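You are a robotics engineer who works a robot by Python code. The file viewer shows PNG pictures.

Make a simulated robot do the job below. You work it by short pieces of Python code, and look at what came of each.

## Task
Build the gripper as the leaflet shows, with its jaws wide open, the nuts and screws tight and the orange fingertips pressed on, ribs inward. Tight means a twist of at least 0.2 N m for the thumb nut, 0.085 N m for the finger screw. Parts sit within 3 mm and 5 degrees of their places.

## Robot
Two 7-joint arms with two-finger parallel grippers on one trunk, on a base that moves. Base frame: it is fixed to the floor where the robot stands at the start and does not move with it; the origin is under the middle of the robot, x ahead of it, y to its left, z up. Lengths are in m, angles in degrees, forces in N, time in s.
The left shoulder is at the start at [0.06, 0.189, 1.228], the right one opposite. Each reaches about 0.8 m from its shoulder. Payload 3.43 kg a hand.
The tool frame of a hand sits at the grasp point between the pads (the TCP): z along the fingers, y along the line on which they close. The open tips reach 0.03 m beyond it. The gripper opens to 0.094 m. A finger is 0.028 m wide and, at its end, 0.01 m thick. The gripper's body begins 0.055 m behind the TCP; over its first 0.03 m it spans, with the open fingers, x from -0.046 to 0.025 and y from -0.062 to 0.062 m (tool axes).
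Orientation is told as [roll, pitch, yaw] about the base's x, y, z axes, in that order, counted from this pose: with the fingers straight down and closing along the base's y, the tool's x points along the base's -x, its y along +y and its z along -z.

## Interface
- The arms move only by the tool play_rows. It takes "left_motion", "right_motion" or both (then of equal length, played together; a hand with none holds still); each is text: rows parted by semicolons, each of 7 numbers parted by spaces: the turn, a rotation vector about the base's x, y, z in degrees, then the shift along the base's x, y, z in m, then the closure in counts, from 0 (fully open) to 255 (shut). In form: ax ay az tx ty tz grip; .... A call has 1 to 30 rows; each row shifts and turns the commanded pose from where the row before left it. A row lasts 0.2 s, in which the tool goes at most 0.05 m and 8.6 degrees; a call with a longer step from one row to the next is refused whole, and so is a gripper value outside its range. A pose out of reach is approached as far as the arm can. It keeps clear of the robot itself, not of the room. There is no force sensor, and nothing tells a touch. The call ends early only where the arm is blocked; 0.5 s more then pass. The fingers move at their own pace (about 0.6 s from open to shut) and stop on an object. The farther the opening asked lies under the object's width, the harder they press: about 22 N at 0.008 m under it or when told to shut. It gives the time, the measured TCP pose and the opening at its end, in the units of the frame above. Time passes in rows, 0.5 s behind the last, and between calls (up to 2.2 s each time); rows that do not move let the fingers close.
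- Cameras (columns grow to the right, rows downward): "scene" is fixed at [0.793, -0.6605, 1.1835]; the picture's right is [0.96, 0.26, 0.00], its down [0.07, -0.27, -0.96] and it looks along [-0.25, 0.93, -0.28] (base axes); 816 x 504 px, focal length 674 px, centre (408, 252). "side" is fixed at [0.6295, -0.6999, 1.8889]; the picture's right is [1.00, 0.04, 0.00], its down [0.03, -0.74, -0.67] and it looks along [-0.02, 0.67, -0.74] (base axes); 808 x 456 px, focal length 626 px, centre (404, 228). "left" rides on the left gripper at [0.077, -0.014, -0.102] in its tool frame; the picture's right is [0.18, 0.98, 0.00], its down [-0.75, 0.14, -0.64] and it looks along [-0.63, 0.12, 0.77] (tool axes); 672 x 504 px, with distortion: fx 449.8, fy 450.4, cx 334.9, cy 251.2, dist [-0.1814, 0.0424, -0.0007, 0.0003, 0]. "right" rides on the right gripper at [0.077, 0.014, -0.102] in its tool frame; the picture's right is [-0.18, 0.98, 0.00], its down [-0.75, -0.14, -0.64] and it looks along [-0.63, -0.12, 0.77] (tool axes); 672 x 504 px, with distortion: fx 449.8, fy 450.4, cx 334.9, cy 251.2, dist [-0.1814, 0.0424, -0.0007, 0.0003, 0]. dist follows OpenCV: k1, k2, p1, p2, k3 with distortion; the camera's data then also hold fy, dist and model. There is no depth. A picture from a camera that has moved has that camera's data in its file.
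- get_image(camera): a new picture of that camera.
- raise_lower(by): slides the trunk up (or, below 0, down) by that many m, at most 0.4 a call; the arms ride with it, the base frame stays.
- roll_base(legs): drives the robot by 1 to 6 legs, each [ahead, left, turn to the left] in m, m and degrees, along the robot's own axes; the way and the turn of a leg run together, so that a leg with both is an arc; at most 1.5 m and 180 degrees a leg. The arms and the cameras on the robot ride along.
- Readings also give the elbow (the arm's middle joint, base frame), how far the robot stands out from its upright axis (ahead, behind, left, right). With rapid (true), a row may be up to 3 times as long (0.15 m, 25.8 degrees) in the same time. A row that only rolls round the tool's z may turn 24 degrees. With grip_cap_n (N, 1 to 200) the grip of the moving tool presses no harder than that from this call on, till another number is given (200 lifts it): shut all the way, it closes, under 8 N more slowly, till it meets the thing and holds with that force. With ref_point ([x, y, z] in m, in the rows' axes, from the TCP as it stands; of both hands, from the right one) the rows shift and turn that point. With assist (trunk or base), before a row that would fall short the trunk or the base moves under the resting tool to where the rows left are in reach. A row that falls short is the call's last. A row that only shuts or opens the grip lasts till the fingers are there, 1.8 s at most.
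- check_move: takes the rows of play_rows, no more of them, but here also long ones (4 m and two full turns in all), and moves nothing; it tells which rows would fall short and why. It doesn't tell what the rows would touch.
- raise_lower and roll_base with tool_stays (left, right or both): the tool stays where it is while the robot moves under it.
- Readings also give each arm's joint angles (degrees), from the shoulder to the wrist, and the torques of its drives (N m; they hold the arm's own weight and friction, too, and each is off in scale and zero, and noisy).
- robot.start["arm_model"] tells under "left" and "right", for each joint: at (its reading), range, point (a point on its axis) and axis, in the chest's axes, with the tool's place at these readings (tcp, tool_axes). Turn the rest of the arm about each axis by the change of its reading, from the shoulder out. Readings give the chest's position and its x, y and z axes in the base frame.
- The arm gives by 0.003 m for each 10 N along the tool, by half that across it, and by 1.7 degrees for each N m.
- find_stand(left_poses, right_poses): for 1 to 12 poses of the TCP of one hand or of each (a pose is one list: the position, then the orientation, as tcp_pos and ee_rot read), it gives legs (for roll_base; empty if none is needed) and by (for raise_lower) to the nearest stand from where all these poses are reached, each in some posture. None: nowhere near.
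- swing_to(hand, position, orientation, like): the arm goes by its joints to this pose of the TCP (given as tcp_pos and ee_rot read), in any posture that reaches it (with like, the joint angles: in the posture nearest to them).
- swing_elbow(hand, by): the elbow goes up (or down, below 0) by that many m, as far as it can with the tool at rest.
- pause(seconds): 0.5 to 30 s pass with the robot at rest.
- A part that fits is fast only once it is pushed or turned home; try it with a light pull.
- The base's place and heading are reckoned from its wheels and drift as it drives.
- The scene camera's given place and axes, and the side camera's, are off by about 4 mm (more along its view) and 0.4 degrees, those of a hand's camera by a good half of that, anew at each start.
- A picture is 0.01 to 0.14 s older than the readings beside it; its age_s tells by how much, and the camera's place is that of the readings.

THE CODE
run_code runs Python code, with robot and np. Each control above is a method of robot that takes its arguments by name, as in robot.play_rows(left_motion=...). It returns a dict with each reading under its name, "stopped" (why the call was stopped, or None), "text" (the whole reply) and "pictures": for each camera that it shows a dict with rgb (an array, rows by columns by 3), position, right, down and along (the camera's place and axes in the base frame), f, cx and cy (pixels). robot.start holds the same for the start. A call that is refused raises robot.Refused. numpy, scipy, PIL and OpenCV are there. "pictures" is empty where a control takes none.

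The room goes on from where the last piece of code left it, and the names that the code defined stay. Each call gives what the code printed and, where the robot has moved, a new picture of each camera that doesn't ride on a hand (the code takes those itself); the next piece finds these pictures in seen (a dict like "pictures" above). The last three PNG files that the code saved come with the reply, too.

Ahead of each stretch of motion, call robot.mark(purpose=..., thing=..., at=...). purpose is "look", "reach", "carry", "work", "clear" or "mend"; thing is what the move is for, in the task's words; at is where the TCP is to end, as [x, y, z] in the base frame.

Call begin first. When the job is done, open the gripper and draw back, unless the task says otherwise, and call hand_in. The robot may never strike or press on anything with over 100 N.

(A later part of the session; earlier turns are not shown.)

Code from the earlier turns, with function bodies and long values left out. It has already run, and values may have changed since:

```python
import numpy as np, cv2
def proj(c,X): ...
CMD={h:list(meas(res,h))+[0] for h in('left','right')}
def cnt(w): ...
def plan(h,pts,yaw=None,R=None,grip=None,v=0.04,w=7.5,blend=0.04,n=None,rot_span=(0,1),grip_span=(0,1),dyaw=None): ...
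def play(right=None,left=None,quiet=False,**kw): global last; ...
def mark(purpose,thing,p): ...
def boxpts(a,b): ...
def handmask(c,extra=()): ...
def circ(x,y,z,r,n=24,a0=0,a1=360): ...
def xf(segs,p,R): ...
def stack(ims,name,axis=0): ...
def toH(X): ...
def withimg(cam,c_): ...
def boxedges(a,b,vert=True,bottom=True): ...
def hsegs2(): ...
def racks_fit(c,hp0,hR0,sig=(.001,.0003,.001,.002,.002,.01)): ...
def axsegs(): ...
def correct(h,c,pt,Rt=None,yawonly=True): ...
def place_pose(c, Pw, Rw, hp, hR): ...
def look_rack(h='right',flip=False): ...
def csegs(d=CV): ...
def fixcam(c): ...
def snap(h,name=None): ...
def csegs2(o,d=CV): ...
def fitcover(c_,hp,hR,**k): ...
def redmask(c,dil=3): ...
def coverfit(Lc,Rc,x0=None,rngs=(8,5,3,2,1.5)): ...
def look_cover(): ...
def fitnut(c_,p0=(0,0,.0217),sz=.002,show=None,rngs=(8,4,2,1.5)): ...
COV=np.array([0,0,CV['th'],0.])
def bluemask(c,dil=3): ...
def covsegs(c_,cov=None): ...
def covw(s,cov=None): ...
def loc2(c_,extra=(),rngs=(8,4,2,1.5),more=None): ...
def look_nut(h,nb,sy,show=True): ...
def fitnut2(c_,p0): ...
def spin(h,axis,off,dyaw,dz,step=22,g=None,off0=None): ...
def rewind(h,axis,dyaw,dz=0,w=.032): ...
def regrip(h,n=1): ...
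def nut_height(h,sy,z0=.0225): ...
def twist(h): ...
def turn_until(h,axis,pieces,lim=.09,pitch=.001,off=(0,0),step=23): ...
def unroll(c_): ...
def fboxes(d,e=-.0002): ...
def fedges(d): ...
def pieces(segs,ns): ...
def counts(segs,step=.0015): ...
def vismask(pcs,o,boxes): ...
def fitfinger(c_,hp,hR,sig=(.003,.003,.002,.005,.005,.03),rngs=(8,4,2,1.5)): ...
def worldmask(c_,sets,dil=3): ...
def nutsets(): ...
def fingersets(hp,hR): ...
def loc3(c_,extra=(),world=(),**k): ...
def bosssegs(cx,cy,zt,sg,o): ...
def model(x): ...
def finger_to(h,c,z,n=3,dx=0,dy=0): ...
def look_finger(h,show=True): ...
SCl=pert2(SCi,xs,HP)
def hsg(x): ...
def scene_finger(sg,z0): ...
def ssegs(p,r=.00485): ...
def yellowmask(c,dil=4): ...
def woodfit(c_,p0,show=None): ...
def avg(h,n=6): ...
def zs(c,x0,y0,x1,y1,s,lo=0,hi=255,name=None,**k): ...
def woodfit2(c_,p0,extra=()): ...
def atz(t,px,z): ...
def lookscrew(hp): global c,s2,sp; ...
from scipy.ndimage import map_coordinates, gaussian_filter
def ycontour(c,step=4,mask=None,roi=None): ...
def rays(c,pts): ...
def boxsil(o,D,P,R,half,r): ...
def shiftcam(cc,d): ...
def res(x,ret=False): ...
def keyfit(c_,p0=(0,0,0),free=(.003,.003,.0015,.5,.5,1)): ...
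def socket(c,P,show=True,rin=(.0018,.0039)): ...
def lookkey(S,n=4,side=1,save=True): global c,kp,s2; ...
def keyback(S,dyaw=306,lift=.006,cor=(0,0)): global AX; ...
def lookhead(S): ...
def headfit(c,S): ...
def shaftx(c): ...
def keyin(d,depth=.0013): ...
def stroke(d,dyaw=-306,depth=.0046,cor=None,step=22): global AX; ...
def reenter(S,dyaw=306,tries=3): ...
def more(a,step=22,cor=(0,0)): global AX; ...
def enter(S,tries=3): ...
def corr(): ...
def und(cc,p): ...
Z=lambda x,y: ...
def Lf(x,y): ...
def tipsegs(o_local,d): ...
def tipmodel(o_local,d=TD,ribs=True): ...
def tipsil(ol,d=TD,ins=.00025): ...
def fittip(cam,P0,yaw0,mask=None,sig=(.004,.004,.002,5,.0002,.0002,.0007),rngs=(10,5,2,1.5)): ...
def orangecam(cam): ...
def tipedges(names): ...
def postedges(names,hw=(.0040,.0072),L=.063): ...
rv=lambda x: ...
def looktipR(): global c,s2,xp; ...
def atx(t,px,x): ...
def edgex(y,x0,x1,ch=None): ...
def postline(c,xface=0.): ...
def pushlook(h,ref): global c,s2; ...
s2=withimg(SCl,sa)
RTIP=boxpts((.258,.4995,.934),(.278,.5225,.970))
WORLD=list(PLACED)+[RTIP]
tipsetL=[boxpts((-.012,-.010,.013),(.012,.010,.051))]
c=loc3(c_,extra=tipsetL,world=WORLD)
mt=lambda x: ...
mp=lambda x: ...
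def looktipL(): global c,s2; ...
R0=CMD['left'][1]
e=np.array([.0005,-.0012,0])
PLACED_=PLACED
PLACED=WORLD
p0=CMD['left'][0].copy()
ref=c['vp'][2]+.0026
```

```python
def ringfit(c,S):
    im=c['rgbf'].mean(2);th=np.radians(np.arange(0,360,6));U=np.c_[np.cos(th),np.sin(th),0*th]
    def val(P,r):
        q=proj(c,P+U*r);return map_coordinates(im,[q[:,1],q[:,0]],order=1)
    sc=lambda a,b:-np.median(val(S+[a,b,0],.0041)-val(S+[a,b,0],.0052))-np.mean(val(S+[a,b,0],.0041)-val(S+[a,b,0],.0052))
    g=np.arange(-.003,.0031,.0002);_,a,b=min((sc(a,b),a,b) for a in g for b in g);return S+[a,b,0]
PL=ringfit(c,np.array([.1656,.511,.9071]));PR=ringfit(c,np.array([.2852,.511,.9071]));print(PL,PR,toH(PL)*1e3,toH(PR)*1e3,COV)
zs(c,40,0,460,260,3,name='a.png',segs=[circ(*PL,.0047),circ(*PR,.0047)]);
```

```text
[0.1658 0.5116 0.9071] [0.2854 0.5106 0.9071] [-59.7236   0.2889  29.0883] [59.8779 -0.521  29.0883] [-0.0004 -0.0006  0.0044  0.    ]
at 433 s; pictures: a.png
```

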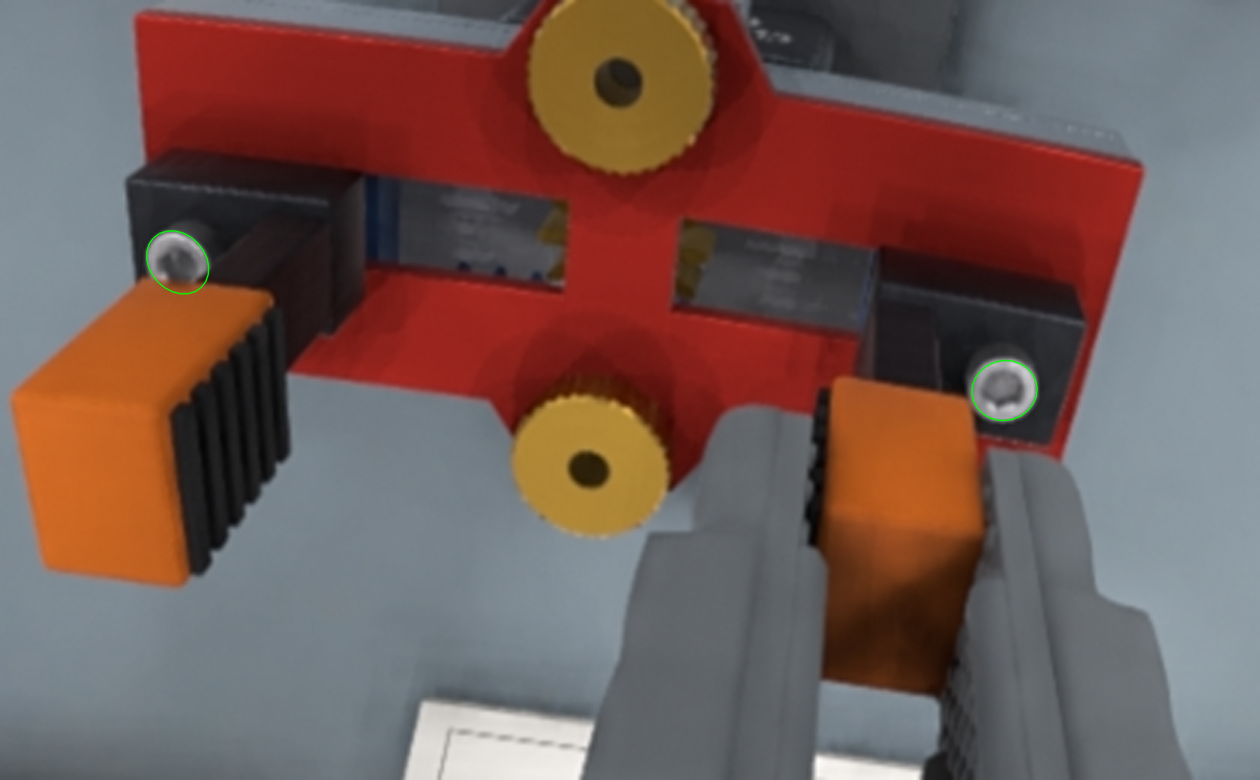

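```python
p0=CMD['left'][0].copy();R0=CMD['left'][1];up=p0+[-.006,0,.068]
mark('clear','left orange fingertip',up)
play(left=[(p0+[0,0,.003],R0,255),(p0+[0,0,.0058],R0,255),(p0+[0,0,.0058],R0,cnt(.045))],quiet=True)
play(left=plan('left',[p0+[0,0,.045],up],grip=.06,blend=.015))
LTIP=boxpts((.173,.4995,.934),(.193,.5225,.970));PLACED=PLACED_+[RTIP,LTIP]
c_=avg('left',6);c=loc3(c_,world=PLACED);c['rgbf']=c_['rgbf']
sa=avg('scene',6);s2=withimg(SCl,sa);s2['rgbf']=sa['rgbf']
sg=(.003,.003,.004,3,.00005,.00005,.0001)
xL,a1=fittip(c,np.array([.183,.5113,.9685]),0,handmask(c),sig=sg);xR,a2=fittip(c,np.array([.2675,.5115,.9685]),180,handmask(c),sig=sg)
PL=ringfit(c,np.array([.1656,.511,.9071]));PR=ringfit(c,np.array([.2852,.511,.9071]));print(toH(PL)*1e3,toH(PR)*1e3,toH(xL[:3])*1e3,toH(xR[:3])*1e3)
zs(c,80,0,440,200,4,name='b.png')
ss=[]
for u in(.1832,.2677): ss+=xf(boxedges((-.00875,-.011,-.034),(.00875,.011,0)),np.array([u,.5113,.9685]),np.eye(3))
stack([zs(s2,345,205,440,310,8,gamma=.7),zs(s2,345,205,440,310,8,gamma=.7,segs=ss)],'a.png',1)
```

```text
left cmd [0.1749 0.511  1.0456] yaw 0.3 meas-cmd mm [ 1.8  4.5 -4.3] deg [-0.3  0.1 -0.2] open 0.06 q [-24.8, 5.1, 44.9, 97.9, -0.2, 32.3, 25.9] tq [-0.21, -8.29, -8.99, -3.15, -0.02, 0.21, 0.01] chestz 1.224
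n 130 of 300 rms px 0.28
loc shift mm [ 1.92 -1.93  1.18] deg [ 0.07 -0.09 -0.1 ] sd [0.63 0.62 0.67] | tcp [0.1777 0.5131 1.0446] vis-cmd [ 2.77  2.18 -1.04] rot [ 0.01  0.09 -0.28]
n 122 of 122 rms px 0.18
tip [ 0.1828  0.5114  0.9669 -0.0824  0.0175  0.022   0.034 ] sd [0.0001 0.0003 0.0008 0.4828 0.     0.     0.0001]
n 122 of 122 rms px 0.28
tip [  0.2675   0.5114   0.9689 178.168    0.0175   0.022    0.034 ] sd [0.0004 0.0004 0.001  0.4513 0.     0.     0.0001]
[-59.7226  -0.3111  29.0883] [60.2782 -0.7203 29.0883] [-42.6793   0.1344  88.878 ] [41.9982  0.2563 90.9029]
at 435 s; pictures: scene, side, b.png, a.png
```

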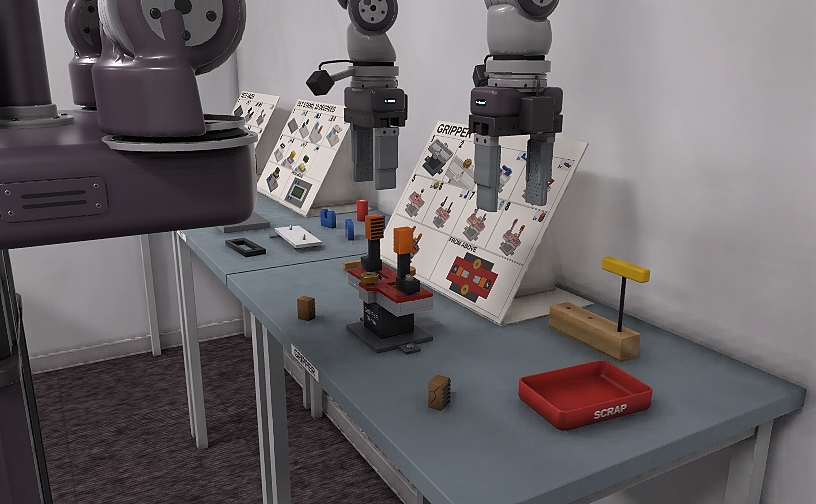

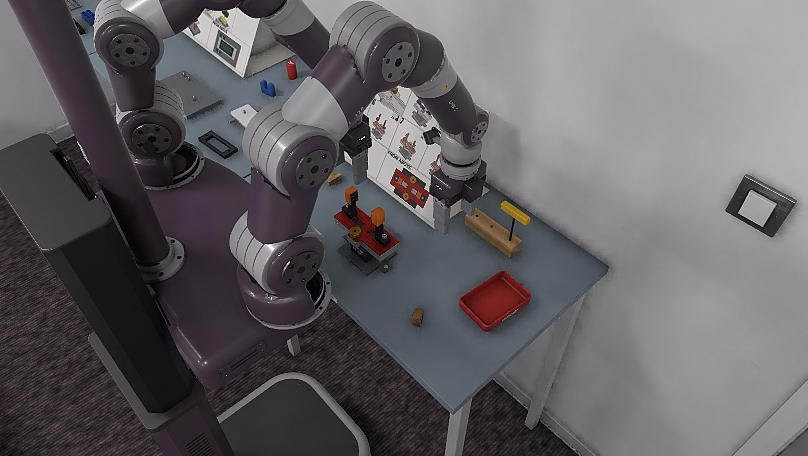

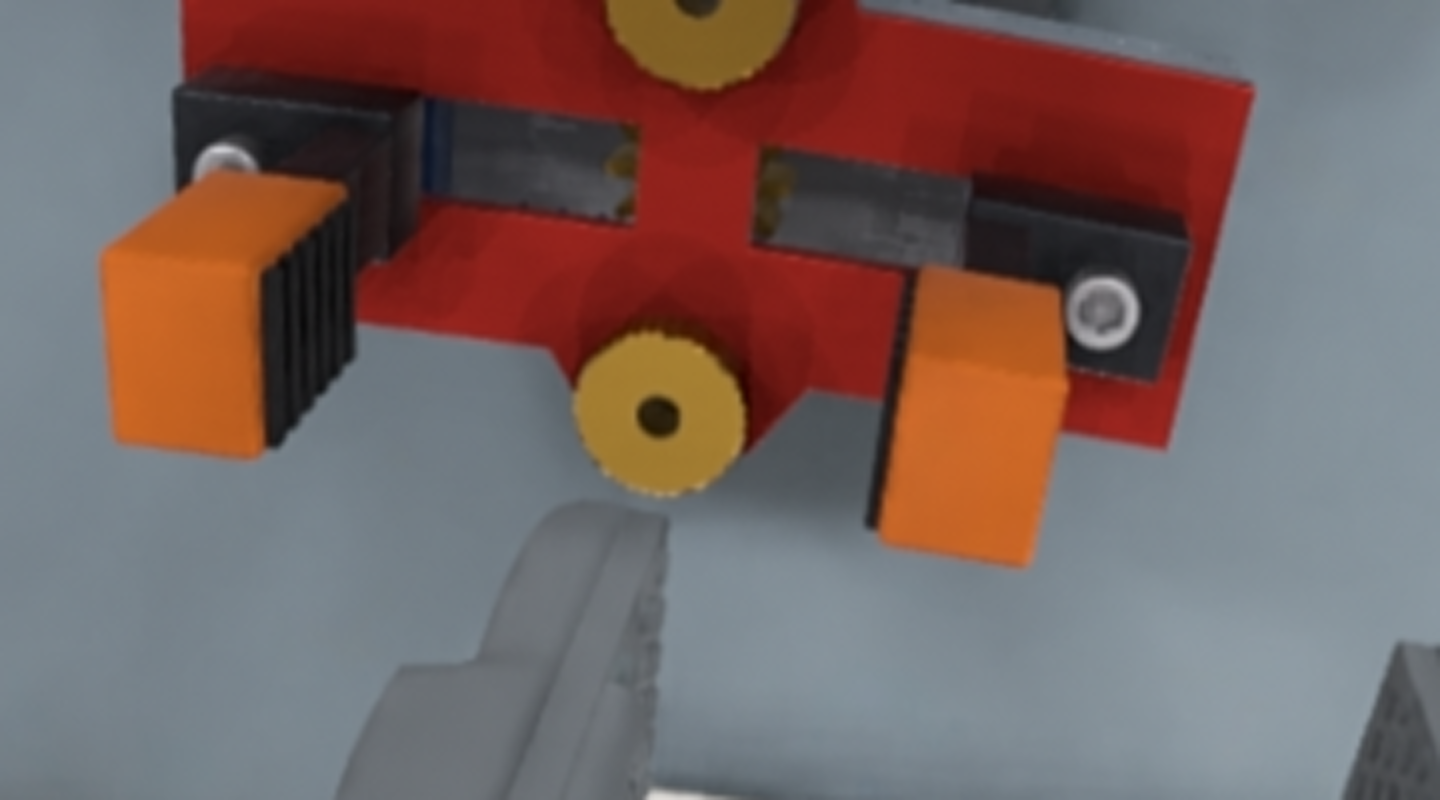

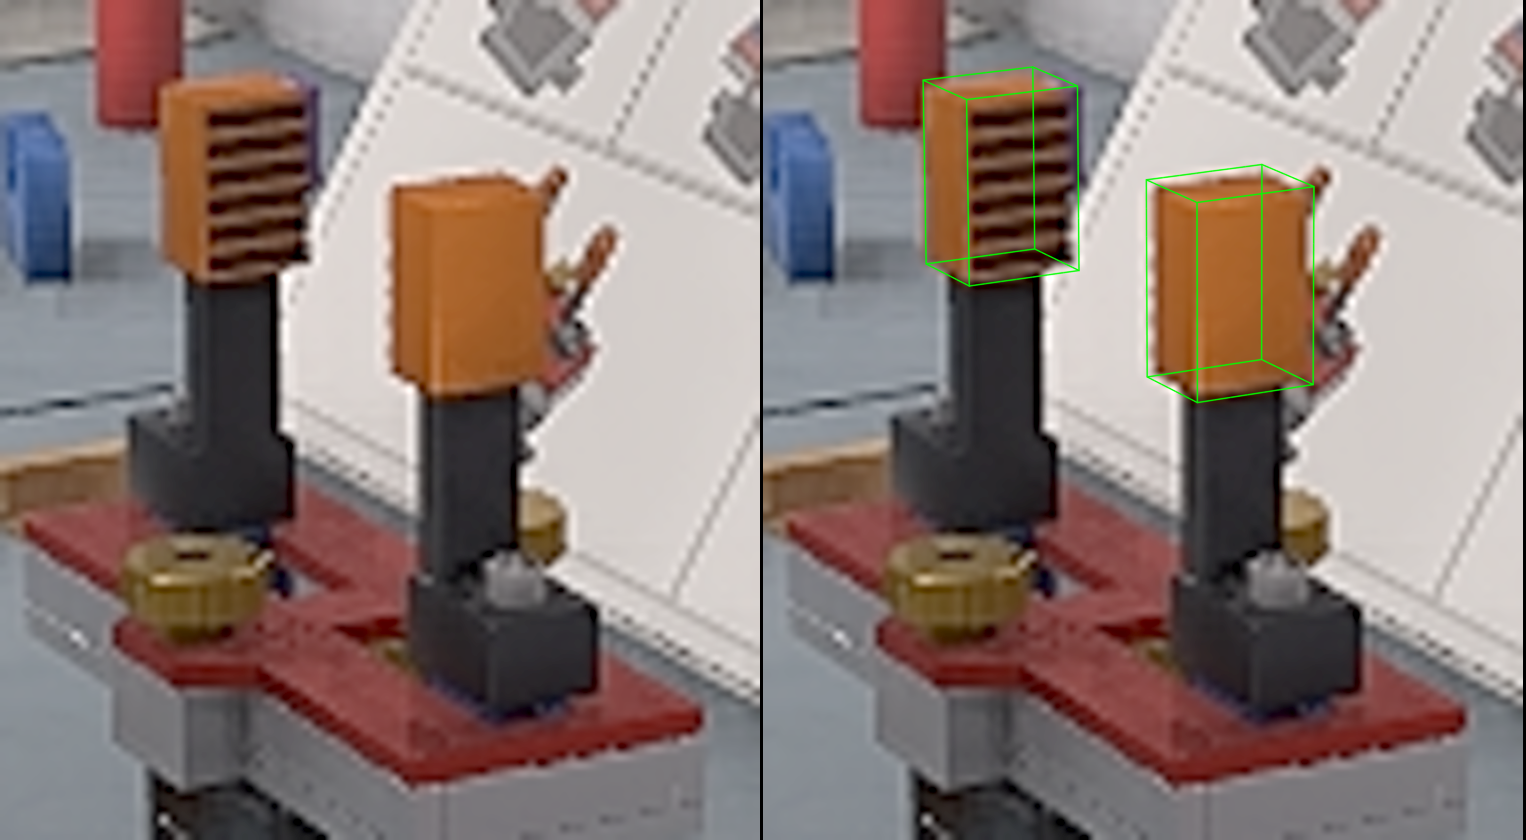

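```python
tg=np.array([.04,.44,1.08])
mark('clear','the finished gripper',tg)
sq=plan('left',[tg],grip=.094)
play(left=sq,right=[(CMD['right'][0],CMD['right'][1],0)])
s_now=avg('scene',3);d_now=avg('side',3)
s0=robot.start['pictures']['scene']['rgb'];d0=robot.start['pictures']['side']['rgb']
up_=lambda a,k:cv2.resize(a,None,fx=k,fy=k,interpolation=cv2.INTER_CUBIC)
stack([up_(s0[180:450,200:720],2.4),up_(s_now['rgb'][180:450,200:720],2.4)],'a.png',0)
stack([up_(d0[100:350,220:600],2.4),up_(d_now['rgb'][100:350,220:600],2.4)],'b.png',1)
```

```text
right cmd [0.42 0.57 1.05] yaw -90.4 meas-cmd mm [-1.   0.6  0.9] deg [0.1 0.1 0.2] open 0.0934 q [0.6, 14.6, 36.3, 96.8, 0.2, 32.4, 88.6] tq [0.27, -13.23, -10.69, -3.41, -0.07, -0.05, 0.1] chestz 1.2392
left cmd [0.04 0.44 1.08] yaw 0.3 meas-cmd mm [ 1.2  1.2 -4. ] deg [-0.2  0.2 -0.2] open 0.0943 q [-1.1, -10.5, 41.6, 124.6, -0.6, 24.4, 2.4] tq [0.15, -5.07, -6.99, -2.16, 0.0, 0.12, 0.01] chestz 1.2392
at 438 s; pictures: scene, side, a.png, b.png
```

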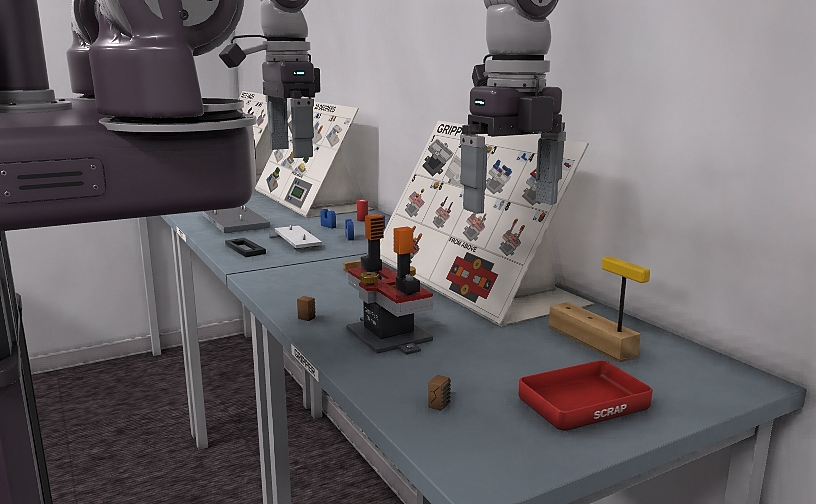

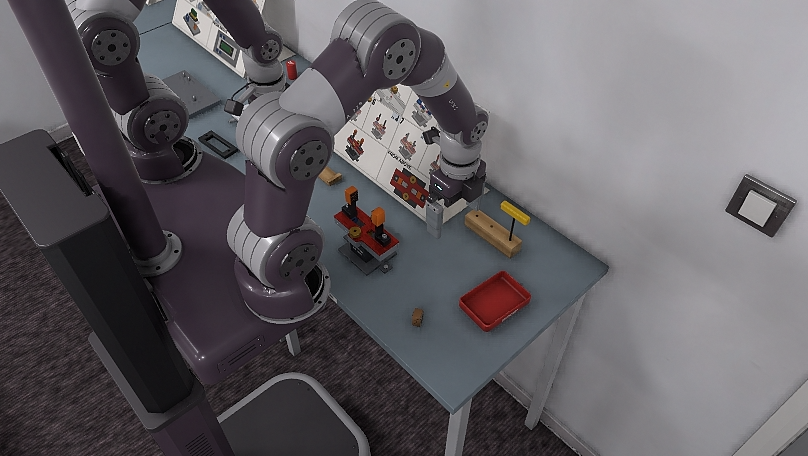

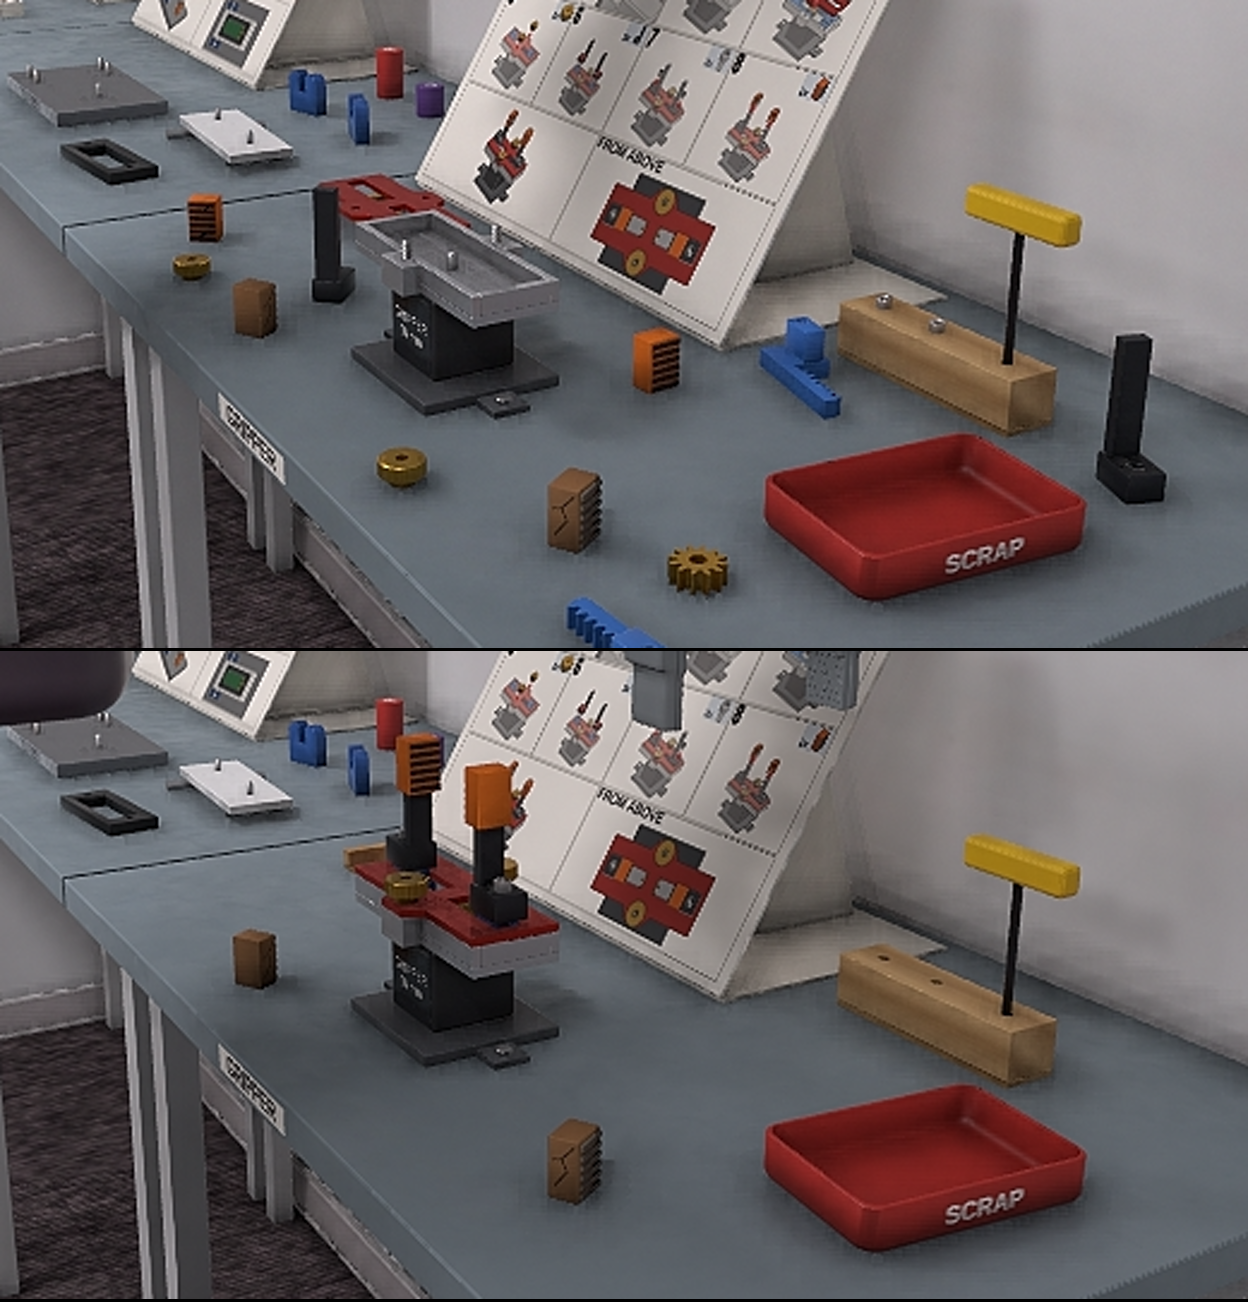

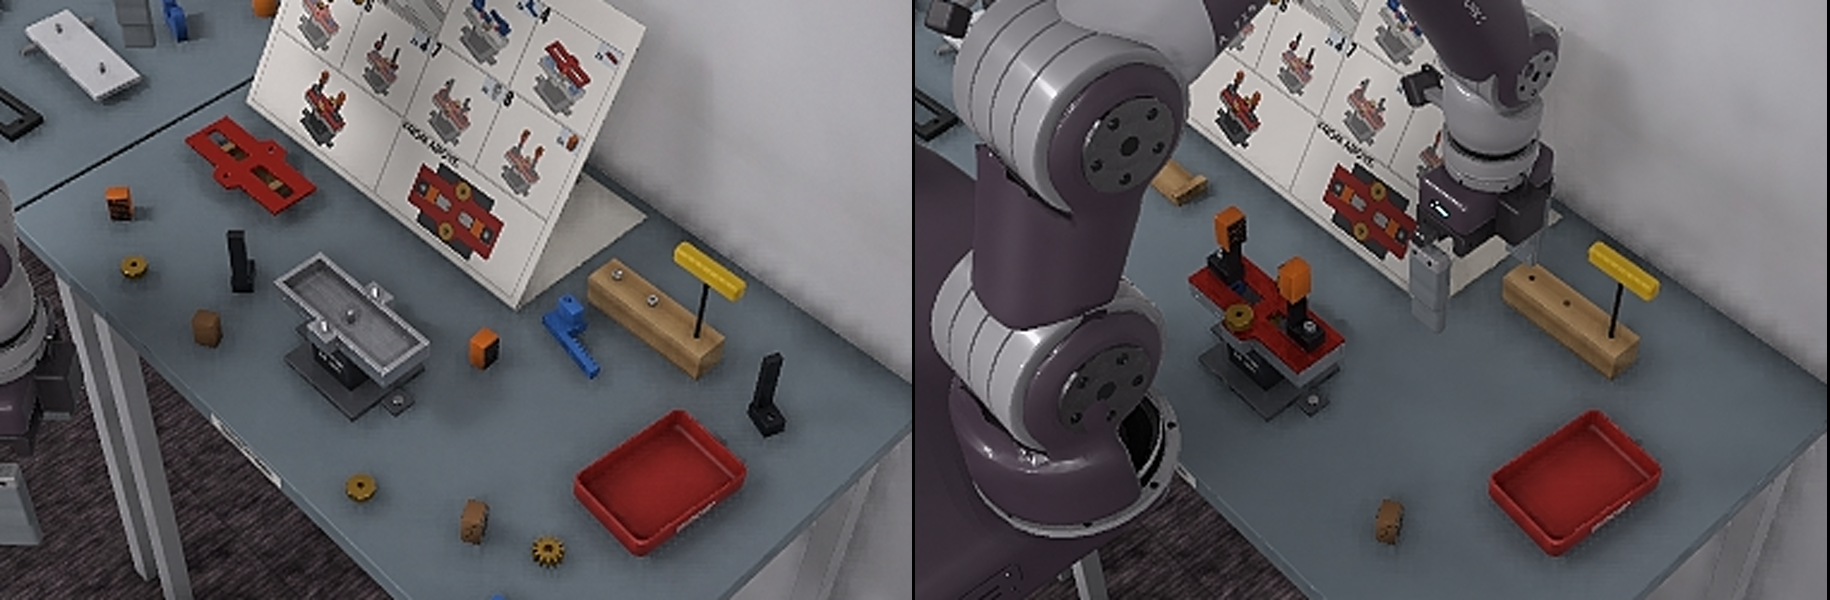

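Request:
hand_in()

```text
Handed in.
```

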